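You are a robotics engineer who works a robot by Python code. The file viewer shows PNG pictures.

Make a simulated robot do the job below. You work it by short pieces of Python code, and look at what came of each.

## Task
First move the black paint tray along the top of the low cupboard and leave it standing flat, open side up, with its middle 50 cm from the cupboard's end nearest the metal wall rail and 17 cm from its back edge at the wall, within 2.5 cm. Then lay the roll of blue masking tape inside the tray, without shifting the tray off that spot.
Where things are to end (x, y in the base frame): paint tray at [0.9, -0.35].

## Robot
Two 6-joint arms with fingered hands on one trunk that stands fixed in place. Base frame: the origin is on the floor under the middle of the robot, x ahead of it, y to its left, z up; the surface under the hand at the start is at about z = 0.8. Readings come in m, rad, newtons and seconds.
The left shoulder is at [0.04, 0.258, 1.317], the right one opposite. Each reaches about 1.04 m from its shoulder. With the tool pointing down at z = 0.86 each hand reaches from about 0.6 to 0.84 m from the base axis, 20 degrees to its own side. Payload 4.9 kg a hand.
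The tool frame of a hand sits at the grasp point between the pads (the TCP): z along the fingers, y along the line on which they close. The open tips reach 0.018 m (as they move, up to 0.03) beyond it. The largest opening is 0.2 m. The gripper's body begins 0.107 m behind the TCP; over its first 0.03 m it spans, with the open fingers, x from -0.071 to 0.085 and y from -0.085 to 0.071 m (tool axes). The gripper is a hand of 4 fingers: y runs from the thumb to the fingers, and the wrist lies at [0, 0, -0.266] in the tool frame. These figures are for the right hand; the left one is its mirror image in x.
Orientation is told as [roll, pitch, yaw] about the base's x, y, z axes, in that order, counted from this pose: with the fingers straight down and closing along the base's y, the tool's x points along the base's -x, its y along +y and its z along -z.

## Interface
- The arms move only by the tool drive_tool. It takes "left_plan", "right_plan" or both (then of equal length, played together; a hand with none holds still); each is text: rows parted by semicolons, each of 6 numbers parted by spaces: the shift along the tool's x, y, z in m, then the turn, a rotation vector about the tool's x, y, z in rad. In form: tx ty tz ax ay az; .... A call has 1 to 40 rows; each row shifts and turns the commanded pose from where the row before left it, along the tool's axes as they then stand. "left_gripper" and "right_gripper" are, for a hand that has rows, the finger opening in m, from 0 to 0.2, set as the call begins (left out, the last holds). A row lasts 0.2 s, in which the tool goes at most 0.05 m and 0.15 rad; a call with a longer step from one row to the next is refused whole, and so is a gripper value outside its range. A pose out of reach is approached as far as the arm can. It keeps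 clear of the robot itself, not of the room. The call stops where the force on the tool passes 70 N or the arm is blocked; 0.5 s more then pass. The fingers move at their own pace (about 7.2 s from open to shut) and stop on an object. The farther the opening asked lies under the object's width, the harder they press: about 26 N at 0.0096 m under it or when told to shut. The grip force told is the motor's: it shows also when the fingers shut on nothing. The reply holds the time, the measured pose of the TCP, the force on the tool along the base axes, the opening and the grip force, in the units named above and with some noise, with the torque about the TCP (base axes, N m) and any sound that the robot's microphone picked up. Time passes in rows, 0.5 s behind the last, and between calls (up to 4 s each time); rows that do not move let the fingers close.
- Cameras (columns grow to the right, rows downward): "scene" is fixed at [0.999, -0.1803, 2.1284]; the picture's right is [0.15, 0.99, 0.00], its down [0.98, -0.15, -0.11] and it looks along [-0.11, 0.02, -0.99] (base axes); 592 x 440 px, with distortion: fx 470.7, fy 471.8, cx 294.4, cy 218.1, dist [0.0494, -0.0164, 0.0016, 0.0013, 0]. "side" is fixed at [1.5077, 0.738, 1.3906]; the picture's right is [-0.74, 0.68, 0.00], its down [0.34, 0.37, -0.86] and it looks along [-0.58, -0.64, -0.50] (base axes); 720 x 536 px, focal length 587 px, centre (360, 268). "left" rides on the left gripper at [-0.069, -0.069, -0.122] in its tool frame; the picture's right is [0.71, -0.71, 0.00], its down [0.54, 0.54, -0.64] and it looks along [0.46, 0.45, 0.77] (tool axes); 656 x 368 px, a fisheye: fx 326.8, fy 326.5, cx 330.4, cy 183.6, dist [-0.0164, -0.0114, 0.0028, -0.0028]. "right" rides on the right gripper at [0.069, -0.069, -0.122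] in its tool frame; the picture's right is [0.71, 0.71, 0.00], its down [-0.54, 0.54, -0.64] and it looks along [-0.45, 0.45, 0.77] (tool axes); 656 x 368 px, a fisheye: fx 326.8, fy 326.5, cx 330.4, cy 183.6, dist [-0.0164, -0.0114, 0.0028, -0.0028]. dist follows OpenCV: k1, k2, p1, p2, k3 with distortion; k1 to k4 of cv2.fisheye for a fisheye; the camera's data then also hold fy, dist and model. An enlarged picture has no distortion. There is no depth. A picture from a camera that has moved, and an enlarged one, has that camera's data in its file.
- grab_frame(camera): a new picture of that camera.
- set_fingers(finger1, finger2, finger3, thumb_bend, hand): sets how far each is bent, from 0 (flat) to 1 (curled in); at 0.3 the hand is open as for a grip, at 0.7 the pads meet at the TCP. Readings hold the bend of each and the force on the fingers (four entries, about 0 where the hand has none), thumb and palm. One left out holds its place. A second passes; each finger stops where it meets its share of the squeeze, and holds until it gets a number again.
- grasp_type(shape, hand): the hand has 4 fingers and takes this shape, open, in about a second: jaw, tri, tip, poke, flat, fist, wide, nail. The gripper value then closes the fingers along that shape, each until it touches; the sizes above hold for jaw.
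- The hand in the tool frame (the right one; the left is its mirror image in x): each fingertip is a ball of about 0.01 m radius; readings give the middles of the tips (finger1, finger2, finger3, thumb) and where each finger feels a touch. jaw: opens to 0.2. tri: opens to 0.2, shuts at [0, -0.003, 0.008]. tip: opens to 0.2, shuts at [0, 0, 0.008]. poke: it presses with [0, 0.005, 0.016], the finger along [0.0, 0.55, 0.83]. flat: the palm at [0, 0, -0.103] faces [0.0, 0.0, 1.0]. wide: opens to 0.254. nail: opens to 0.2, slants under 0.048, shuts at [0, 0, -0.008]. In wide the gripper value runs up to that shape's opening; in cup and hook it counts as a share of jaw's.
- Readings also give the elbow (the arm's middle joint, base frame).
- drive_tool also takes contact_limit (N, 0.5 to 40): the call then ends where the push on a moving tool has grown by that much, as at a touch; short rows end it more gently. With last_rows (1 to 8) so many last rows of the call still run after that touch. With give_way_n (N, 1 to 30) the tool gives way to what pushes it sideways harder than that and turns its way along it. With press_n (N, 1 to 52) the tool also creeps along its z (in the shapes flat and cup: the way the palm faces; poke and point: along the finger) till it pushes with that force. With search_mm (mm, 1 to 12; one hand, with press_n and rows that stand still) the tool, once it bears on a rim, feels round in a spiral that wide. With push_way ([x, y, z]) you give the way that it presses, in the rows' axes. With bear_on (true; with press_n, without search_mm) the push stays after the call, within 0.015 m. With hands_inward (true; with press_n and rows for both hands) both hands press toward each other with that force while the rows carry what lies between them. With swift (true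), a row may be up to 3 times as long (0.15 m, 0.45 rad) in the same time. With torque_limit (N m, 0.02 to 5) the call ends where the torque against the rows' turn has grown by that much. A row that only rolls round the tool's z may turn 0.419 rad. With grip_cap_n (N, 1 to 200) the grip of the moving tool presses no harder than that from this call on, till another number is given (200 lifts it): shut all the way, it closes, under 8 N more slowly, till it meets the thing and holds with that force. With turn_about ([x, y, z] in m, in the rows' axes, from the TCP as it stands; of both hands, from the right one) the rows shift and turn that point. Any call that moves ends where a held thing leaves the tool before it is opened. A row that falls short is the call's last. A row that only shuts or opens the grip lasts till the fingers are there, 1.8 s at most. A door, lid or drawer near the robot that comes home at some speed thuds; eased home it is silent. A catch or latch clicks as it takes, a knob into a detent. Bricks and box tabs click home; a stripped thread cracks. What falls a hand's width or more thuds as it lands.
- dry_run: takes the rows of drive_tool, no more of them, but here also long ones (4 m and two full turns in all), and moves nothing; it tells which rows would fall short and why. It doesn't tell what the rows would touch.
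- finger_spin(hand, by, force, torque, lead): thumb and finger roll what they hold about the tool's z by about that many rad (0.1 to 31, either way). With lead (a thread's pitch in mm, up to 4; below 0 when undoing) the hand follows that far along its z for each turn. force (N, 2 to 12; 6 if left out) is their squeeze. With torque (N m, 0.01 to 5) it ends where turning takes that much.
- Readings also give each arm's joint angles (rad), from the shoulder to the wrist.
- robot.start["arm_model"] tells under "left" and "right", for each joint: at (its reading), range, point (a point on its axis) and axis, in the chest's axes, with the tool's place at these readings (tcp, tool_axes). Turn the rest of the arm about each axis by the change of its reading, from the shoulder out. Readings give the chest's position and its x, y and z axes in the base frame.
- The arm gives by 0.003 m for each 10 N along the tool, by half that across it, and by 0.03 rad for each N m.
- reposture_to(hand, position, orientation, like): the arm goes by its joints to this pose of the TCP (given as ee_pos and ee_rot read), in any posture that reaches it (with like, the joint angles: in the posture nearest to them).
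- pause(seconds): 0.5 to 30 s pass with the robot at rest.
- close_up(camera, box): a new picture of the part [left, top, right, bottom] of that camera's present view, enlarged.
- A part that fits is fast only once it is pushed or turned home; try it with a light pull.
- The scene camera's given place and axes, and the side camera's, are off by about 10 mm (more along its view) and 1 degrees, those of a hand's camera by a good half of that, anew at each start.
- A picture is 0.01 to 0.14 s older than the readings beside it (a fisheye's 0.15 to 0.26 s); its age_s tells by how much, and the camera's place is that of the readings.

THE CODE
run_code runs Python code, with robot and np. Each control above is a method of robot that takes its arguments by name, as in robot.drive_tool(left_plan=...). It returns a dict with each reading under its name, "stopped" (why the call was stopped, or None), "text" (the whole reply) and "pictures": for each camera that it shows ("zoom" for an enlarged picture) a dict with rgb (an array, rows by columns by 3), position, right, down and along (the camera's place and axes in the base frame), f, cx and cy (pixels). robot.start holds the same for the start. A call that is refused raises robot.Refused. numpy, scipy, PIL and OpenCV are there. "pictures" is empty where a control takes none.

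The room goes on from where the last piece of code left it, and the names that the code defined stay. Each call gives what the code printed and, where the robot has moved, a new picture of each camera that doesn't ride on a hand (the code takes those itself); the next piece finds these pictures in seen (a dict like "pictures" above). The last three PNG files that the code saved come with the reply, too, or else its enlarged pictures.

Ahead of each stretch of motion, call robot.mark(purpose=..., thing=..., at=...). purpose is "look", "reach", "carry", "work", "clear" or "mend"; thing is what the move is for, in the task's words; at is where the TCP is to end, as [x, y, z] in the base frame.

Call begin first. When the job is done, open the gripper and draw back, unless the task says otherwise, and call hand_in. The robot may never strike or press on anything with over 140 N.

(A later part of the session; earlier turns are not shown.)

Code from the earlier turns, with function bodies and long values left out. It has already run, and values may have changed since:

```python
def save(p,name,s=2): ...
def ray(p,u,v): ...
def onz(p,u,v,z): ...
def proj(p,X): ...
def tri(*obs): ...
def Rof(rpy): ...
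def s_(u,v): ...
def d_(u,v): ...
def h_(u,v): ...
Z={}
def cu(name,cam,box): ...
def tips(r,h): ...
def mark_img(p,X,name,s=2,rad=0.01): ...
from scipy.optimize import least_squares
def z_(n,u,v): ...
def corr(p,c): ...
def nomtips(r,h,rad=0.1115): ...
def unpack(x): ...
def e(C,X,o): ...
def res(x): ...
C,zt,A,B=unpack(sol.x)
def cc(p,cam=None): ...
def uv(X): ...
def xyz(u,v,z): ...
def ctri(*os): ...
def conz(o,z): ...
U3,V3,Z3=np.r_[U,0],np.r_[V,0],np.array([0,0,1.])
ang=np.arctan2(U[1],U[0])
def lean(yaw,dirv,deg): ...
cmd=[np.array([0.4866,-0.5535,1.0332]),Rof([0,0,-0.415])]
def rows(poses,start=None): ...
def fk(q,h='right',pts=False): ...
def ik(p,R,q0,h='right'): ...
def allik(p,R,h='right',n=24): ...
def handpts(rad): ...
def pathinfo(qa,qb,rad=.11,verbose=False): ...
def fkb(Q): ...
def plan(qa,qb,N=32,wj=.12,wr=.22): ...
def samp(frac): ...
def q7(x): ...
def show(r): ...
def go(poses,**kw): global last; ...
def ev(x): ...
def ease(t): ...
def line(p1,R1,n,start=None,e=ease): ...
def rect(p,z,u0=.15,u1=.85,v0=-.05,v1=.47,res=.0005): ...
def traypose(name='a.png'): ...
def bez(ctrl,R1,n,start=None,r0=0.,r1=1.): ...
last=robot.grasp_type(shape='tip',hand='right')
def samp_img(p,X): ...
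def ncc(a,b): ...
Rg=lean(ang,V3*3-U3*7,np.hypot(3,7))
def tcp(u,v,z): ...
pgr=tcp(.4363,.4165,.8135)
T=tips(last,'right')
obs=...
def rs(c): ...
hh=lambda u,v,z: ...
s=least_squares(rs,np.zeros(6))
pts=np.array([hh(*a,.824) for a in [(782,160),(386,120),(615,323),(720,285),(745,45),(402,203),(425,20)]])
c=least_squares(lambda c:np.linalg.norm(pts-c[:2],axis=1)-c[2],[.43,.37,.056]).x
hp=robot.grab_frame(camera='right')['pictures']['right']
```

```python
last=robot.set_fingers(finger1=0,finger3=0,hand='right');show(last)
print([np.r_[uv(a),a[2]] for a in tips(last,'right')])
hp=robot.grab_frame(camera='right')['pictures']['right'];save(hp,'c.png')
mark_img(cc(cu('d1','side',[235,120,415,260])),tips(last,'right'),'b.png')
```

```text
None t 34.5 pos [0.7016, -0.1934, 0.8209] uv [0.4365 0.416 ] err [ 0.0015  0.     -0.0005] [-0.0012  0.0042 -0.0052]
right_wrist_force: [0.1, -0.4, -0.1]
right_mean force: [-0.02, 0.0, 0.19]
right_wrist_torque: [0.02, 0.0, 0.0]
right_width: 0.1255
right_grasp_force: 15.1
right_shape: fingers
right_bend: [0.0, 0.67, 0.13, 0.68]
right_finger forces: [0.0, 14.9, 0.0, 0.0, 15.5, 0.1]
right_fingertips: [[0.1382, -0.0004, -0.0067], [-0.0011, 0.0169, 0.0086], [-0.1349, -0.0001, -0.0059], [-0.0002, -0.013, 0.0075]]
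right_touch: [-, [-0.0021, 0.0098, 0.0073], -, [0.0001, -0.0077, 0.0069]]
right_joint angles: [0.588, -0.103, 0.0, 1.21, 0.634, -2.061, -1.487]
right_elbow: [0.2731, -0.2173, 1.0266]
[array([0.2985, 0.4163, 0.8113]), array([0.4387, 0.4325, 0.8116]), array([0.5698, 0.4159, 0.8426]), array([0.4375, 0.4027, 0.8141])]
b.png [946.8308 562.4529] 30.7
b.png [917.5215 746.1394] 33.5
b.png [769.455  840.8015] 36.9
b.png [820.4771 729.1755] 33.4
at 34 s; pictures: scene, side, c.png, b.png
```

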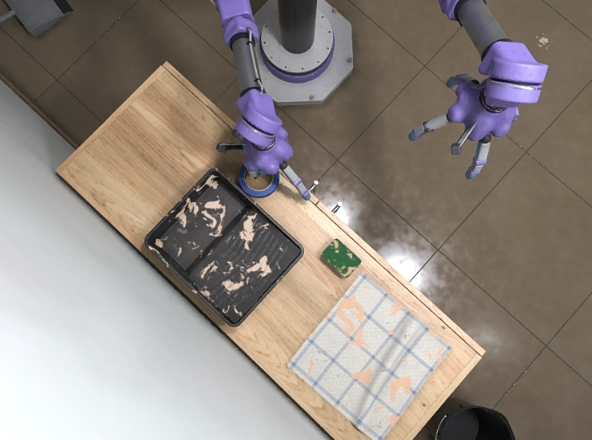

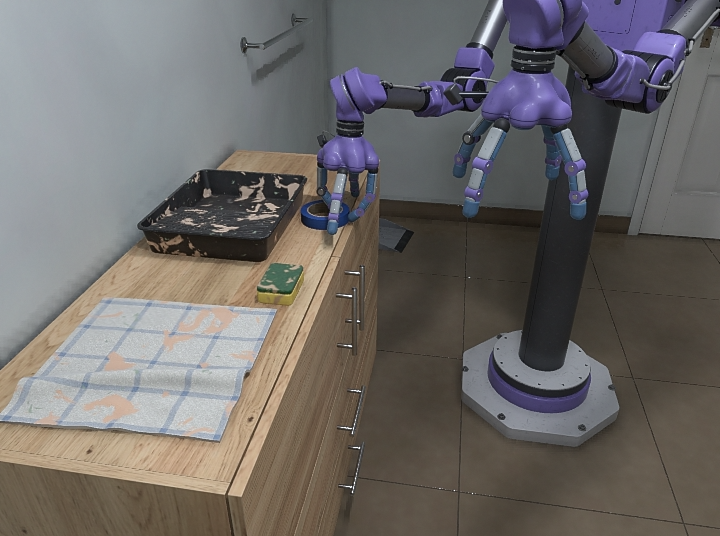

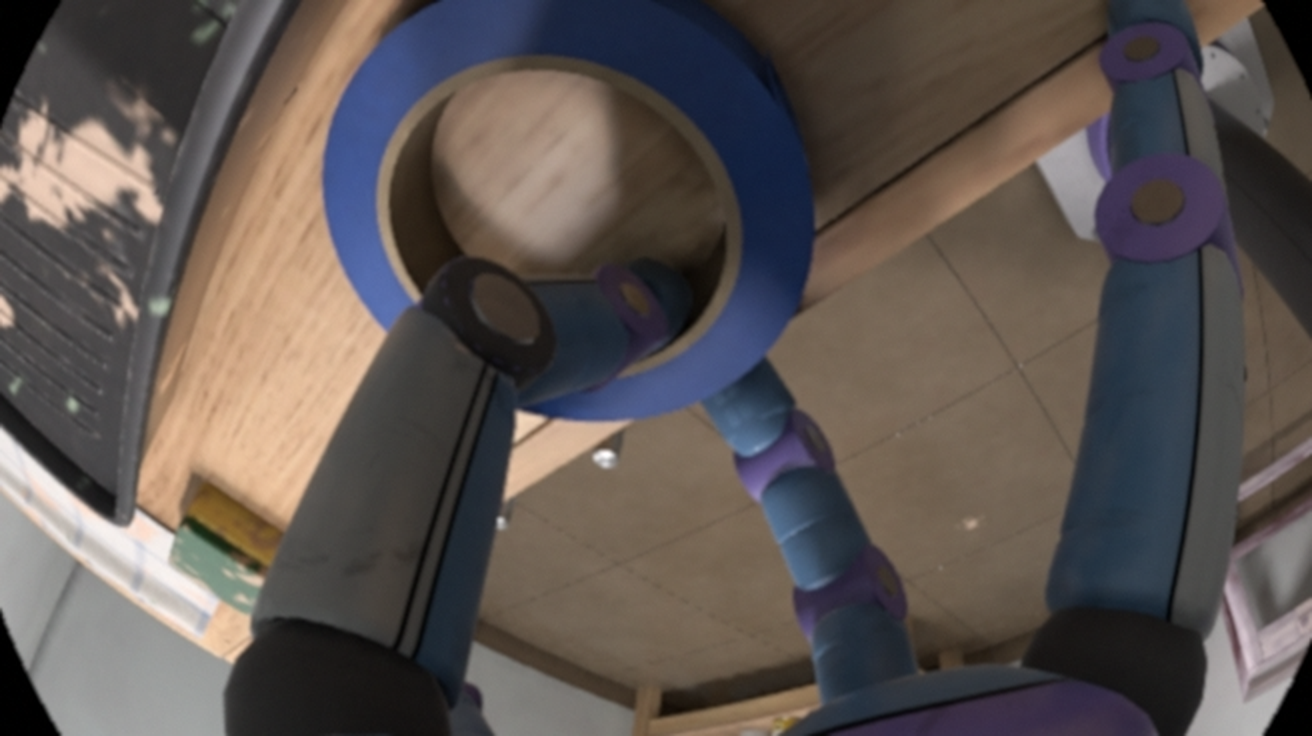

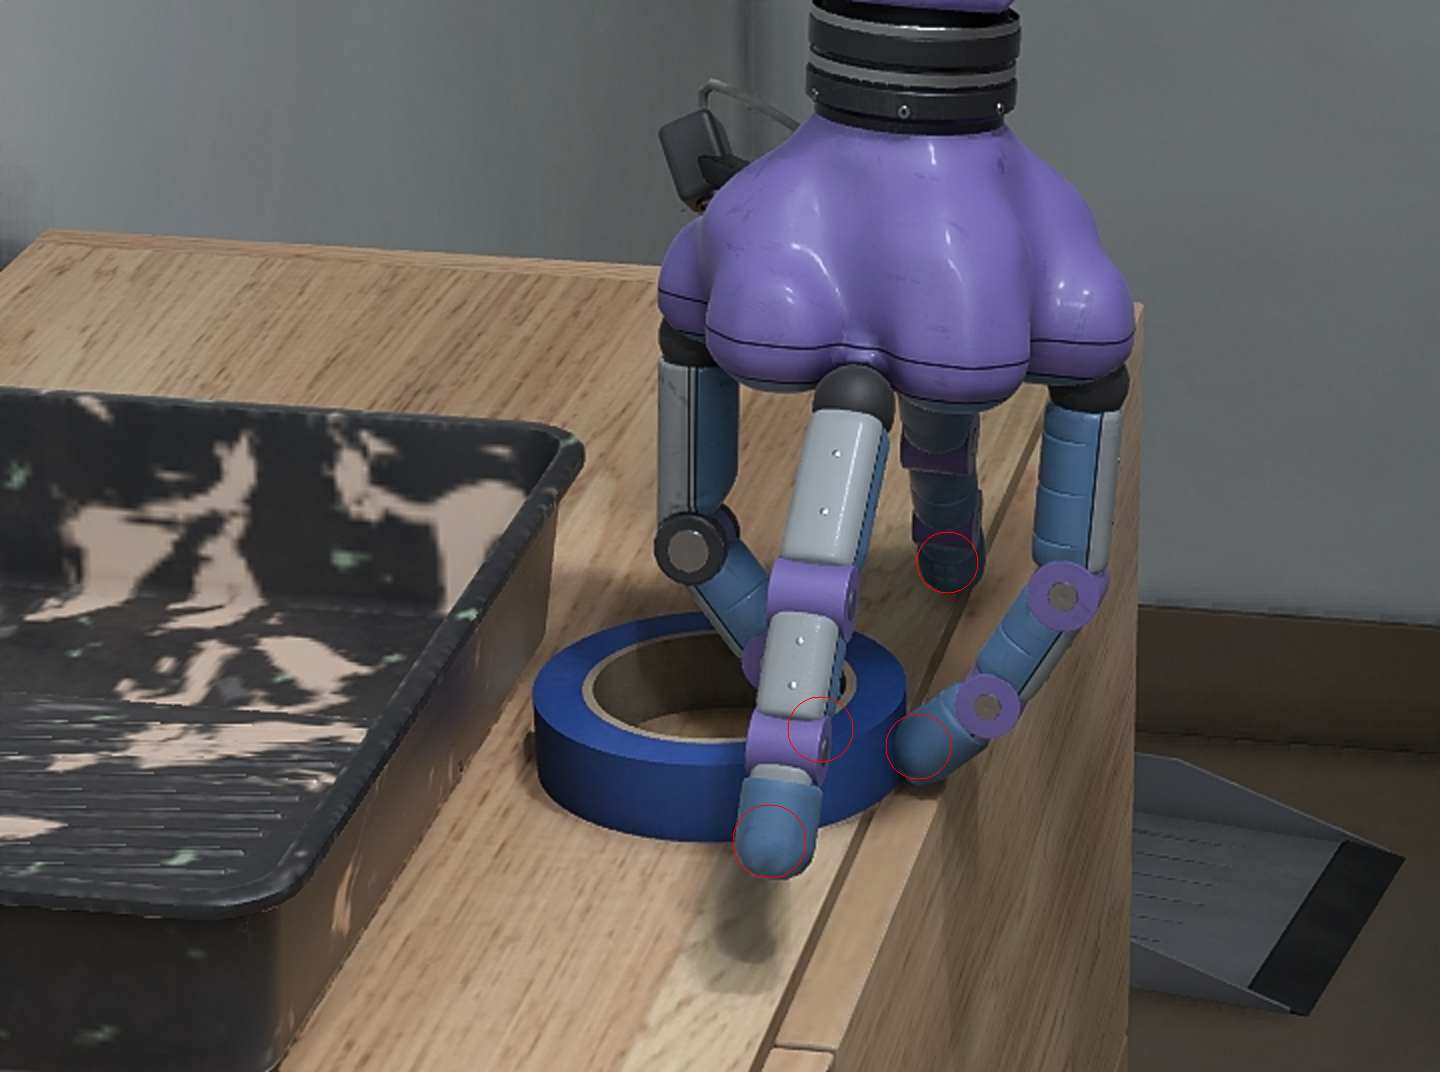

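```python
ph=xyz(.4035,.212,.895)
seg=bez([xyz(.4355,.424,.87),xyz(.4355,.435,.93),xyz(.4355,.43,.945),xyz(.41,.26,.925),xyz(.4035,.212,.925),ph],Rg,18)
print(np.array([np.r_[uv(a),a[2]] for a,b in seg]))
assert all(uv(a)[1]>.4155 or a[2]>.905 or uv(a)[1]<.24 for a,b in seg)
t=robot.dry_run(right_plan=rows(seg))['text'];assert t.startswith('every'),t
robot.mark(purpose='carry',thing='roll of blue masking tape',at=xyz(.4035,.212,.825).tolist())
go(seg)
print([np.r_[uv(a),a[2]] for a in tips(last,'right')])
hp=robot.grab_frame(camera='right')['pictures']['right'];save(hp,'c.png')
mark_img(cc(cu('d1','side',[150,100,330,235])),tips(last,'right'),'b.png')
save(cu('s1','scene',[135,150,285,290]),'a.png')
```

```text
[[0.4353 0.4179 0.8284]
 [0.4354 0.4192 0.8365]
 [0.4354 0.4206 0.8469]
 [0.4353 0.4222 0.8603]
 [0.4351 0.4226 0.8773]
 [0.434  0.4181 0.8972]
 [0.4314 0.4025 0.9141]
 [0.4278 0.3787 0.923 ]
 [0.4239 0.3522 0.9267]
 [0.4199 0.3255 0.9274]
 [0.4162 0.3    0.9263]
 [0.4128 0.2768 0.9241]
 [0.4099 0.2567 0.9211]
 [0.4075 0.2402 0.9175]
 [0.4057 0.2275 0.9132]
 [0.4044 0.2185 0.9081]
 [0.4037 0.2134 0.9018]
 [0.4035 0.212  0.895 ]]
None t 38.5 pos [0.8017, -0.3763, 0.8938] uv [0.404  0.2101] err [ 0.0016 -0.0012 -0.0012] [ 0.0002 -0.0009 -0.0024]
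right_wrist_force: [0.1, -0.5, -1.0]
right_wrist_torque: [0.03, 0.03, -0.01]
right_width: 0.1259
right_grasp_force: 15.2
right_shape: fingers
right_bend: [0.0, 0.68, 0.12, 0.68]
right_finger forces: [0.0, 14.7, 0.0, 0.1, 15.4, 0.1]
right_fingertips: [[0.1382, -0.0004, -0.0067], [-0.0011, 0.0169, 0.0086], [-0.1366, -0.0001, -0.007], [0.0002, -0.0137, 0.0082]]
right_touch: [-, [-0.002, 0.0096, 0.0082], -, [0.0006, -0.0072, 0.0068]]
right_joint angles: [1.033, 0.176, 0.0, 0.614, 0.73, -1.857, -1.778]
right_elbow: [0.3715, -0.3235, 1.1569]
right joints allow a turn about the tool's z of: [4.712, -1.222]
[array([0.266 , 0.2099, 0.8835]), array([0.4062, 0.2265, 0.8845]), array([0.5387, 0.2105, 0.9175]), array([0.4047, 0.196 , 0.8864])]
b.png [1010.9743  446.7413] 31.4
b.png [926.7971 605.7557] 34.2
b.png [707.0908 664.4835] 37.7
b.png [827.7351 591.0404] 34.1
at 38 s; pictures: scene, side, c.png, b.png, a.png
```

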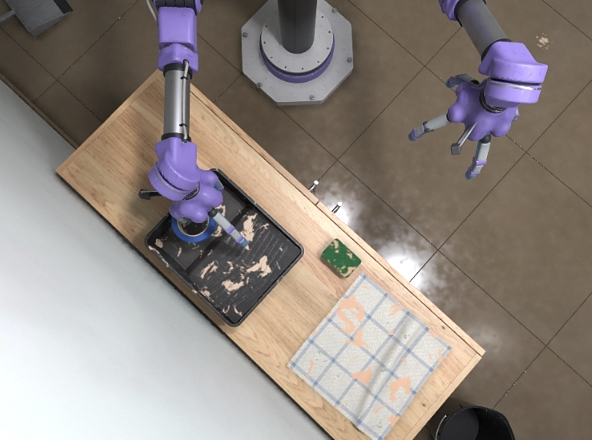

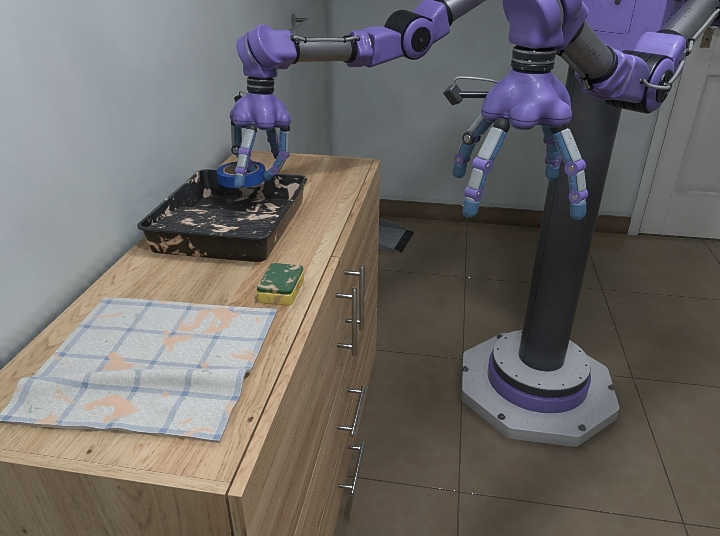

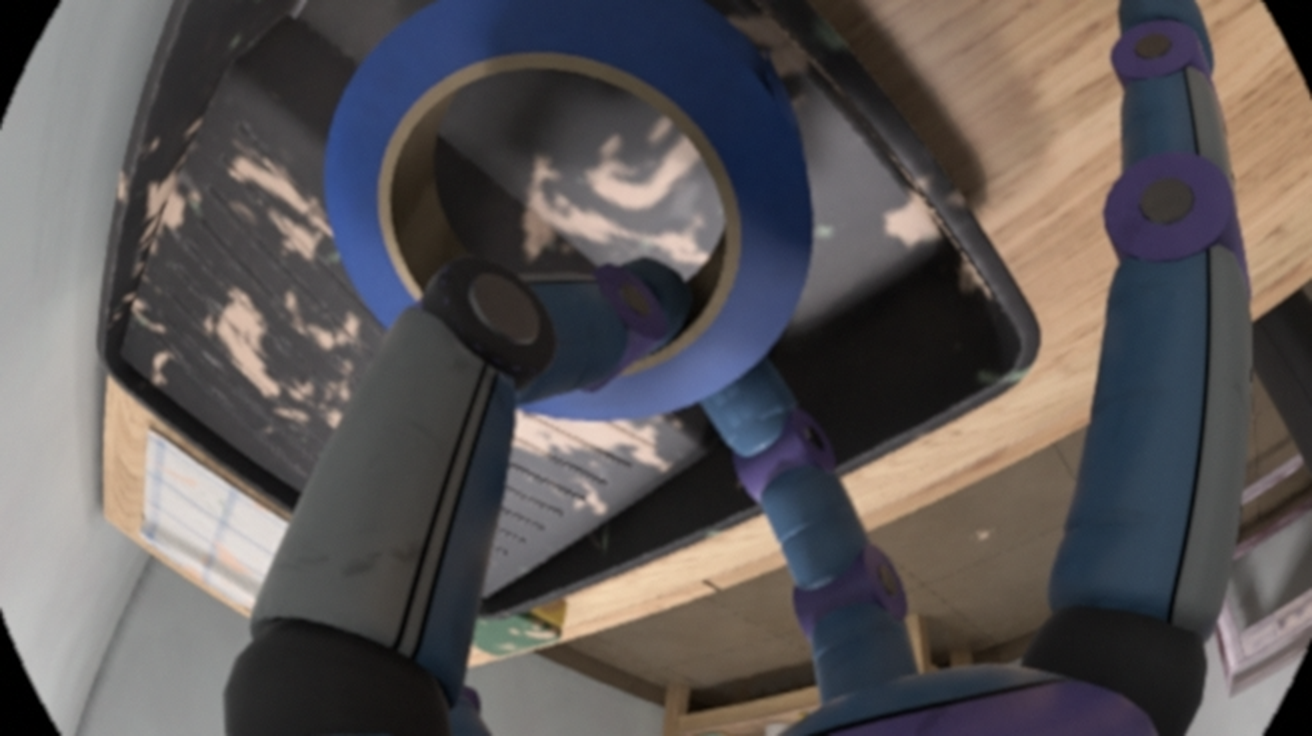

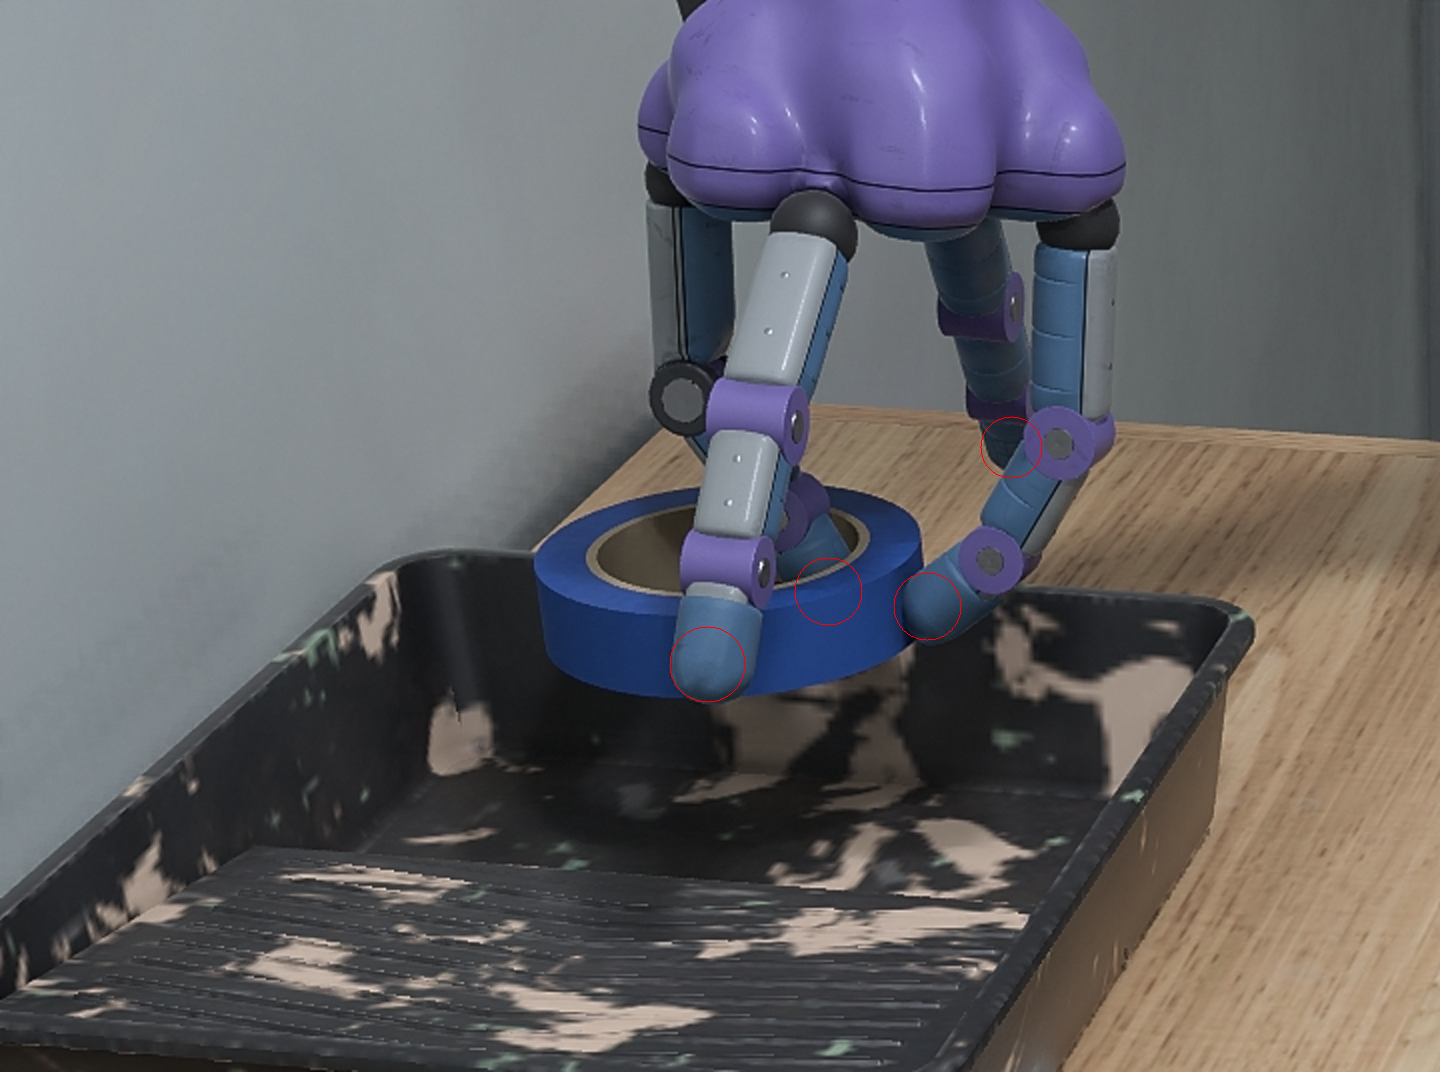

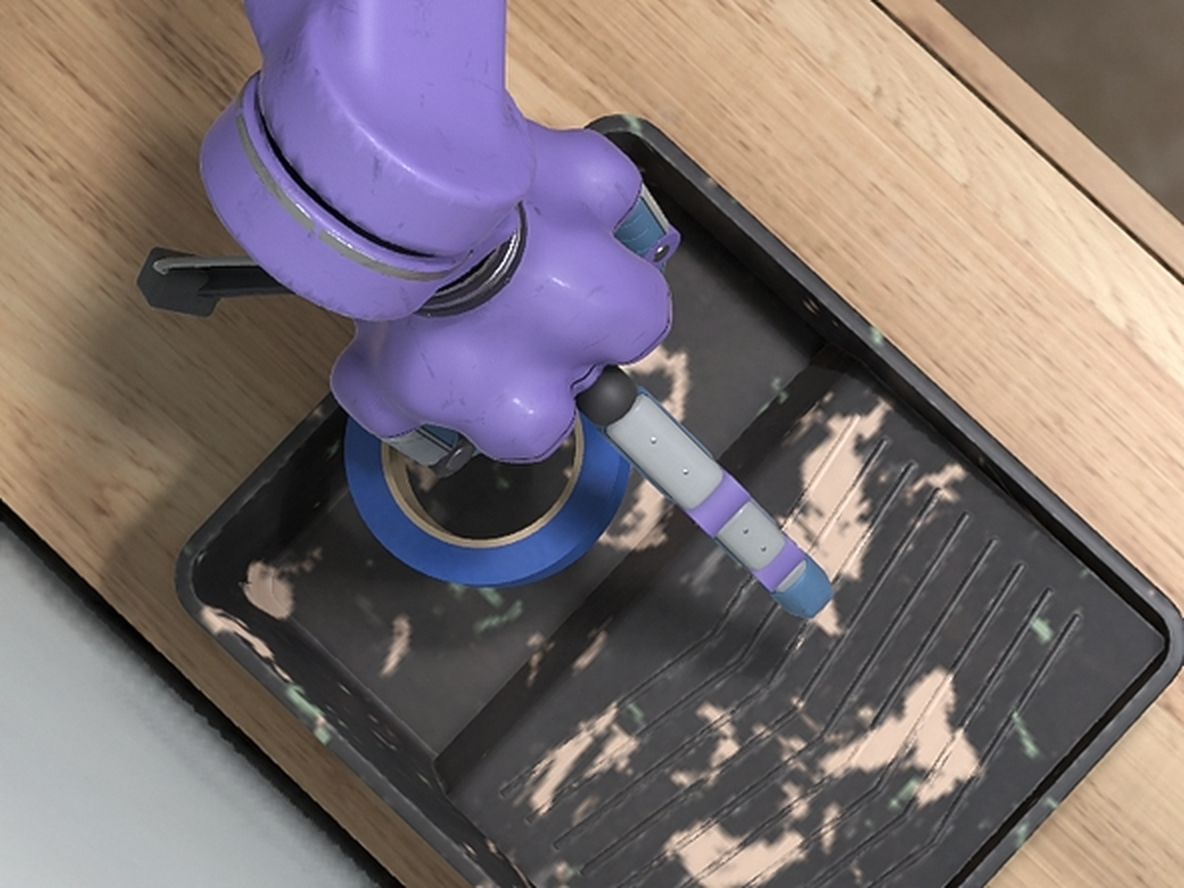

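```python
hc=cc(hp,'right');sc_=cc(Z['s1']);dc=cc(Z['d1'])
outer=[(hc,325,180),(hc,345,95),(hc,430,4),(hc,370,312),(hc,600,420),(hc,720,390),(hc,812,220),(hc,790,320),(sc_,345,455),(sc_,385,545),(sc_,450,582),(dc,535,567),(dc,620,503),(dc,690,490),(dc,880,502),(dc,921,538),(dc,620,612),(dc,850,592)]
core=[(hc,378,200),(hc,550,53),(hc,742,235),(hc,690,345),(hc,420,95),(hc,680,112),(sc_,382,450),(sc_,485,548),(sc_,583,447),(sc_,415,522),(sc_,555,517),(dc,585,560),(dc,871,540),(dc,660,595),(dc,670,507)]
def ringres(x):
    c=xyz(*x[:3]);n=Z3+x[3]*U3+x[4]*V3;r=[]
    for L,rad in ((outer,.0563),(core,x[5])):
        for p,u,v in L:
            o,d=ray(p,(u+.5)/2-.5,(v+.5)/2-.5);X=o+d*((c-o)@n)/(d@n);r.append(np.linalg.norm(X-c)-rad)
    return np.array(r)
s=least_squares(ringres,[.404,.165,.898,0,0,.04]);print(s.x,np.degrees(s.x[3:5]),s.fun.std());ring=s.x
```

```text
[ 0.4025  0.1661  0.8971 -0.0117 -0.0161  0.0415] [-0.6723 -0.9239] 0.0008580126478889132
at 38 s; pictures: none, as the robot has not moved
```

```python
pp=xyz(.4045,.212,.8225)
robot.mark(purpose='carry',thing='roll of blue masking tape',at=pp.tolist())
go(line(pp,Rg,14),contact_limit=3)
print([np.r_[uv(a),a[2]] for a in tips(last,'right')])
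hp=robot.grab_frame(camera='right')['pictures']['right'];save(hp,'c.png')
mark_img(cc(cu('d1','side',[150,110,330,245])),tips(last,'right'),'b.png')
ce,th=traypose()
```

```text
stopped in row 14 (right hand): the force on the tool changed by as much as was asked; the commanded pose now lies on the row's line, as far along as the tool got t 42.6 pos [0.8009, -0.3753, 0.8244] uv [0.404  0.2114] err [0. 0. 0.] [0. 0. 0.]
right_wrist_force: [0.6, -0.5, 0.9]
right_wrist_torque: [0.03, 0.04, 0.02]
right_width: 0.1259
right_grasp_force: 15.7
right_shape: fingers
right_bend: [0.0, 0.67, 0.12, 0.68]
right_finger forces: [0.0, 15.6, 0.0, 0.0, 15.9, 0.0]
right_fingertips: [[0.1382, -0.0004, -0.0067], [-0.0011, 0.0169, 0.0086], [-0.1366, -0.0001, -0.007], [-0.0001, -0.0124, 0.0073]]
right_touch: [-, [-0.0011, 0.0102, 0.0096], -, [-0.0007, -0.0071, 0.0061]]
right_joint angles: [1.117, 0.164, 0.0, 0.284, 0.572, -1.527, -1.95]
right_elbow: [0.3875, -0.3181, 1.1856]
right joints allow a turn about the tool's z of: [4.887, -1.047]
stopped in row 14 (right hand): the force on the tool changed by as much as was asked; the commanded pose now lies on the row's line, as far along as the tool got
[array([0.266 , 0.2113, 0.8142]), array([0.4062, 0.2278, 0.8151]), array([0.5387, 0.2116, 0.848 ]), array([0.4049, 0.1986, 0.8178])]
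b.png [1029.2161  571.495 ] 30.7
b.png [948.2319 744.9221] 33.3
b.png [736.2716 824.2966] 36.7
b.png [855.4341 727.6506] 33.2
tray centre uv [0.4985 0.1696] xy [ 0.9013 -0.3506] deg [ 0.0176 -0.0256]
at 43 s; pictures: scene, side, c.png, b.png, a.png
```

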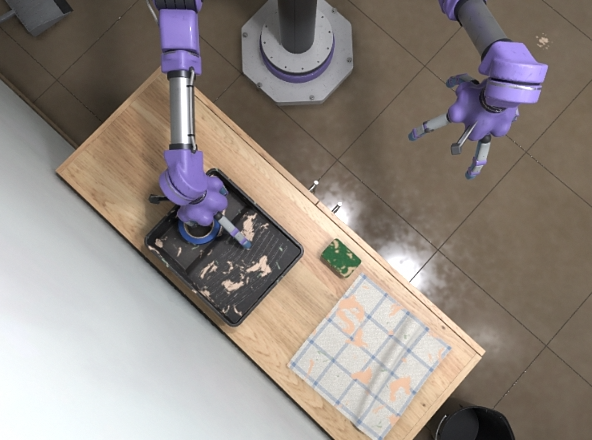

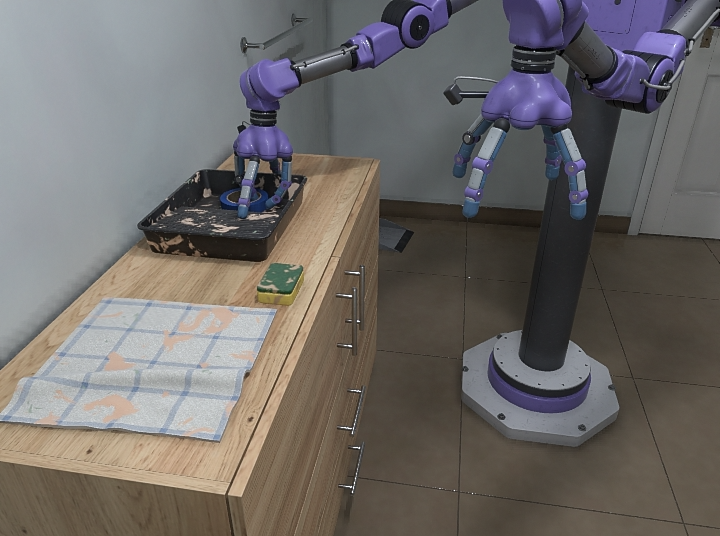

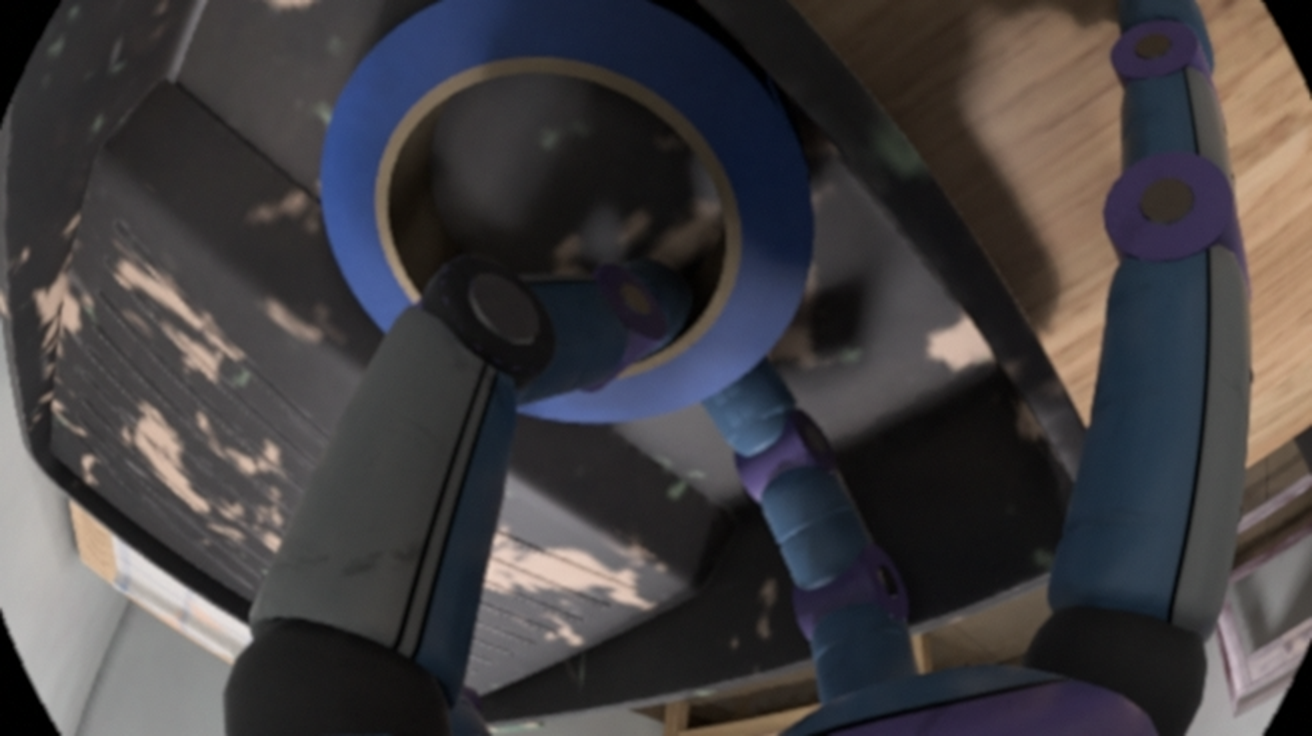

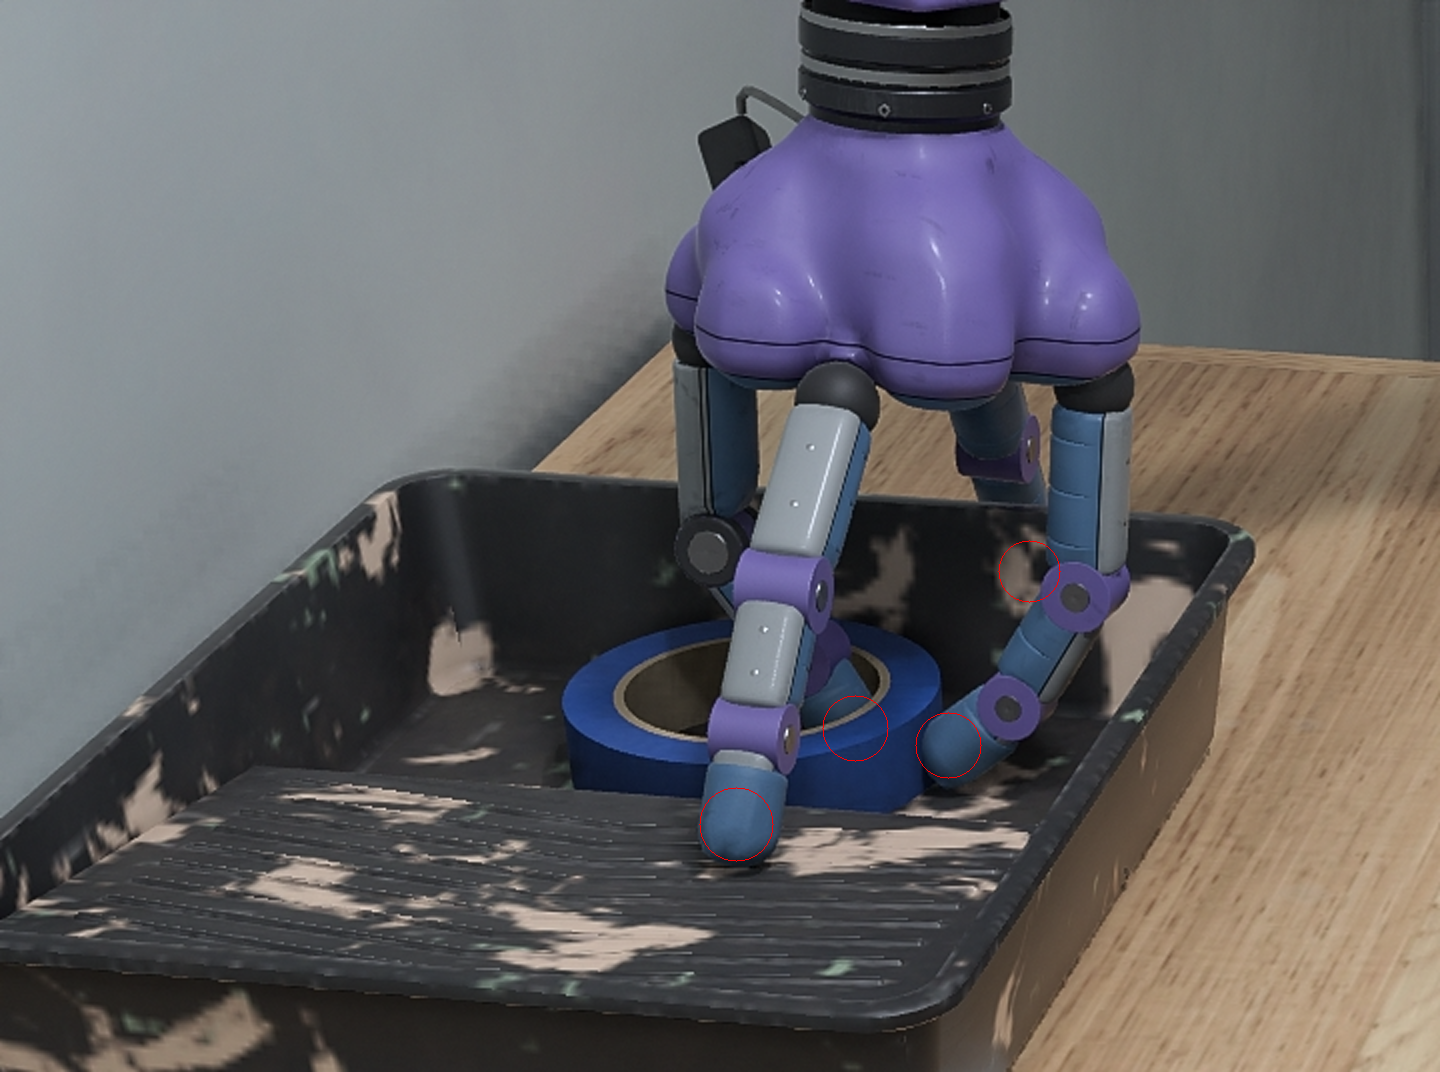

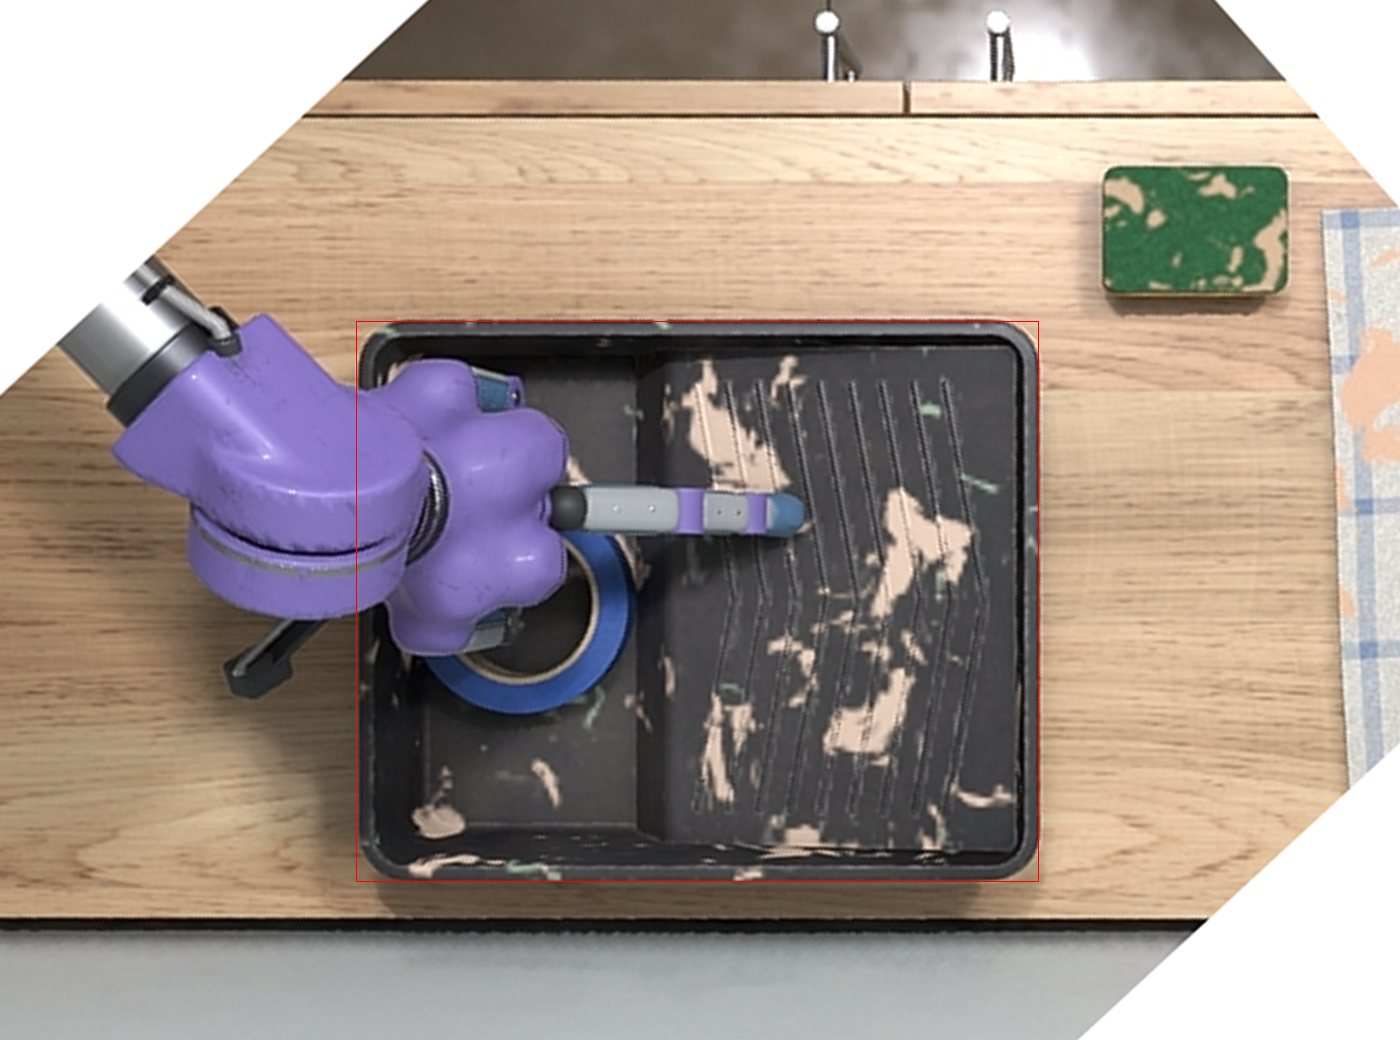

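```python
pe=xyz(.27,.37,1.02)
robot.mark(purpose='clear',thing='roll of blue masking tape',at=pe.tolist())
last=robot.set_fingers(finger2=.63,thumb_bend=.63,hand='right');show(last)
ft=np.array(last['right_fingertips']);assert ft[1,1]>.023 and ft[3,1]<-.02 and max(last['right_finger forces'])<1
p1=cmd[0]+[0,0,.08]
s1=line(p1,cmd[1],6);s2=bez([p1+[0,0,.06],pe],cmd[1],12,start=s1[-1])
t=robot.dry_run(right_plan=rows(s1+s2))['text'];assert t.startswith('every'),t
go(s1);assert not last['stopped'] and max(last['right_finger forces'])<.6
go(s2,right_gripper=0.2)
ce,th=traypose();save(cu('d1','side',[115,130,345,290]),'b.png')
```

```text
None t 43.8 pos [0.8011, -0.3753, 0.8247] uv [0.4041 0.2112] err [0.0002 0.     0.0003] [0. 0. 0.]
right_wrist_force: [-0.5, 0.1, 1.8]
right_mean force: [-0.28, -0.01, 0.25]
right_wrist_torque: [0.02, 0.01, -0.02]
right_width: 0.1282
right_grasp_force: 0.1
right_shape: fingers
right_bend: [0.0, 0.64, 0.0, 0.63]
right_finger forces: [0.0, 1.2, 0.0, 0.0, 0.0, 0.1]
right_fingertips: [[0.1402, -0.0003, -0.0077], [0.0007, 0.0254, 0.0078], [-0.1397, 0.0002, -0.0107], [-0.0006, -0.0269, 0.0084]]
right_touch: [-, [0.0048, 0.0241, 0.0191], -, -]
right_joint angles: [1.117, 0.164, 0.0, 0.286, 0.572, -1.529, -1.95]
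right_elbow: [0.3875, -0.3181, 1.1856]
Traceback (most recent call last):
  File "code32", line 5, in <module>
    ft=np.array(last['right_fingertips']);assert ft[1,1]>.023 and ft[3,1]<-.02 and max(last['right_finger forces'])<1
                                                 ^^^^^^^^^^^^^^^^^^^^^^^^^^^^^^^^^^^^^^^^^^^^^^^^^^^^^^^^^^^^^^^^^^^^
AssertionError
at 44 s; pictures: scene, side
```

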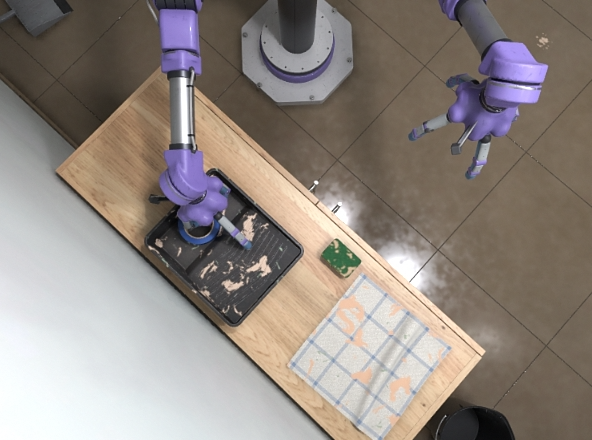

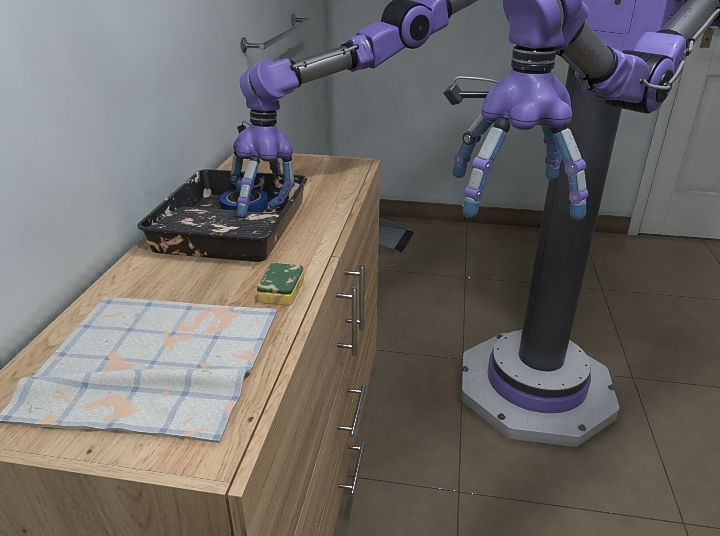

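```python
p1=cmd[0]+[0,0,.08]
s1=line(p1,cmd[1],6);s2=bez([p1+[0,0,.06],pe],cmd[1],12,start=s1[-1])
t=robot.dry_run(right_plan=rows(s1+s2))['text'];assert t.startswith('every'),t
robot.mark(purpose='clear',thing='roll of blue masking tape',at=pe.tolist())
go(s1);assert not last['stopped'] and max(last['right_finger forces'])<.6
go(s2,right_gripper=0.2)
ce,th=traypose();save(cu('d1','side',[115,130,345,290]),'b.png')
```

```text
Traceback (most recent call last):
  File "code33", line 4, in <module>
    t=robot.dry_run(right_plan=rows(s1+s2))['text'];assert t.startswith('every'),t
                                                           ~~~~~~~~~~~~^^^^^^^^^
AssertionError: right hand would fall short: row 14, 15, 16, 17, 18 (row 14: joint 5 at its end (1 is at the shoulder); short by 0.016 m and 0.0 rad; no clear posture reaches the last pose from here; it does with the tool turned by [0.262, -0.035, 0.035] rad about the base axes)
right fingertips at the last pose, as now bent (base frame): [[0.487, -0.417, 1.011], [0.583, -0.311, 1.011], [0.707, -0.247, 1.048], [0.616, -0.353, 1.014]]
at 44 s; pictures: scene, side
```

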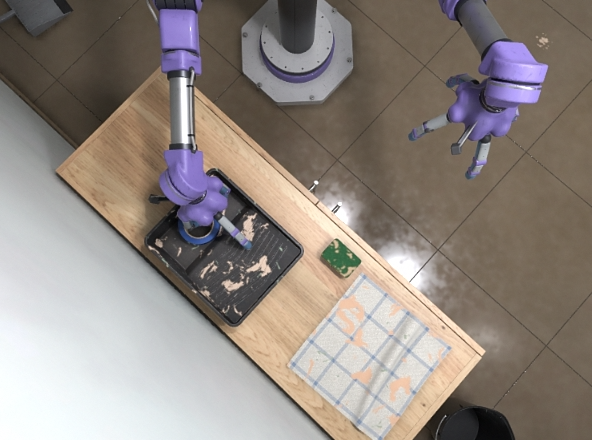

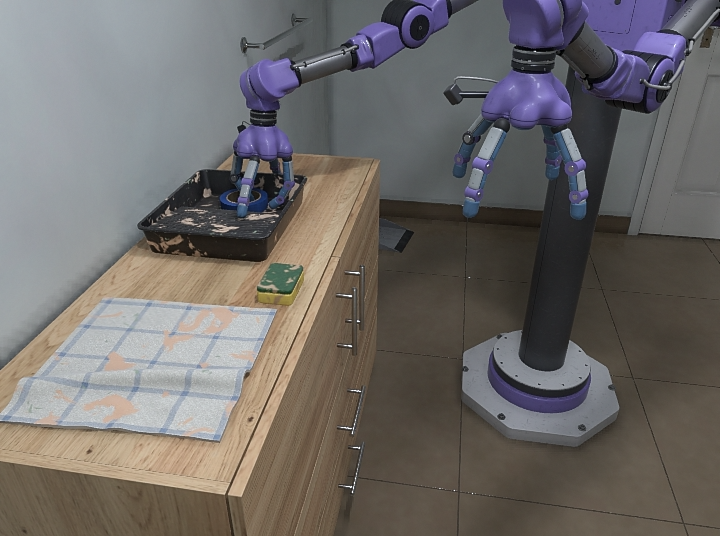

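```python
pe=xyz(.33,.30,1.02);Re=lean(ang,[-1,.1,0],20)
s2=bez([p1+[0,0,.06],pe],Re,12,start=s1[-1],r0=.2)
t=robot.dry_run(right_plan=rows(s1+s2))['text'];assert t.startswith('every'),t
robot.mark(purpose='clear',thing='roll of blue masking tape',at=pe.tolist())
go(s1);assert not last['stopped'] and max(last['right_finger forces'])<.6
go(s2,right_gripper=0.2)
ce,th=traypose();save(cu('d1','side',[115,130,345,290]),'b.png')
```

```text
None t 45.5 pos [0.801, -0.375, 0.9049] uv [0.4042 0.2115] err [0.0001 0.0003 0.0005] [0. 0. 0.]
right_wrist_force: [0.5, 0.1, 0.5]
right_wrist_torque: [-0.01, 0.03, 0.02]
right_width: 0.134
right_grasp_force: 0.1
right_shape: fingers
right_bend: [0.0, 0.63, 0.0, 0.63]
right_finger forces: [0.0, 0.0, 0.0, 0.0, 0.0, 0.0]
right_fingertips: [[0.1457, 0.0003, -0.0126], [0.0004, 0.0274, 0.0087], [-0.1397, 0.0002, -0.0107], [-0.0006, -0.0269, 0.0084]]
right_joint angles: [1.031, 0.176, 0.0, 0.644, 0.747, -1.892, -1.758]
right_elbow: [0.3727, -0.323, 1.1568]
right joints allow a turn about the tool's z of: [4.712, -1.222]
None t 48.4 pos [0.6889, -0.3507, 1.0198] uv [0.3303 0.2992] err [ 0.0007 -0.0004 -0.0002] [-0.001  -0.0005  0.0025]
right_wrist_force: [0.9, 0.3, 0.2]
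right_wrist_torque: [-0.02, -0.01, 0.04]
right_width: 0.1984
right_grasp_force: 0.0
right_shape: tip
right_bend: [0.0, 0.3, 0.0, 0.3]
right_finger forces: [0.1, 0.1, 0.0, 0.0, 0.1, 0.0]
right_fingertips: [[0.1448, 0.0006, -0.012], [0.0, 0.1096, 0.0082], [-0.1455, 0.0, -0.0136], [-0.0005, -0.1098, 0.0077]]
right_joint angles: [0.607, 0.23, 0.0, 1.669, 1.182, -2.494, -1.244]
right_elbow: [0.2712, -0.3441, 1.0368]
right joints allow a turn about the tool's z of: [4.189, -1.745]
tray centre uv [0.4985 0.1696] xy [ 0.9013 -0.3506] deg [ 0.0344 -0.0482]
at 48 s; pictures: scene, side, a.png, b.png
```

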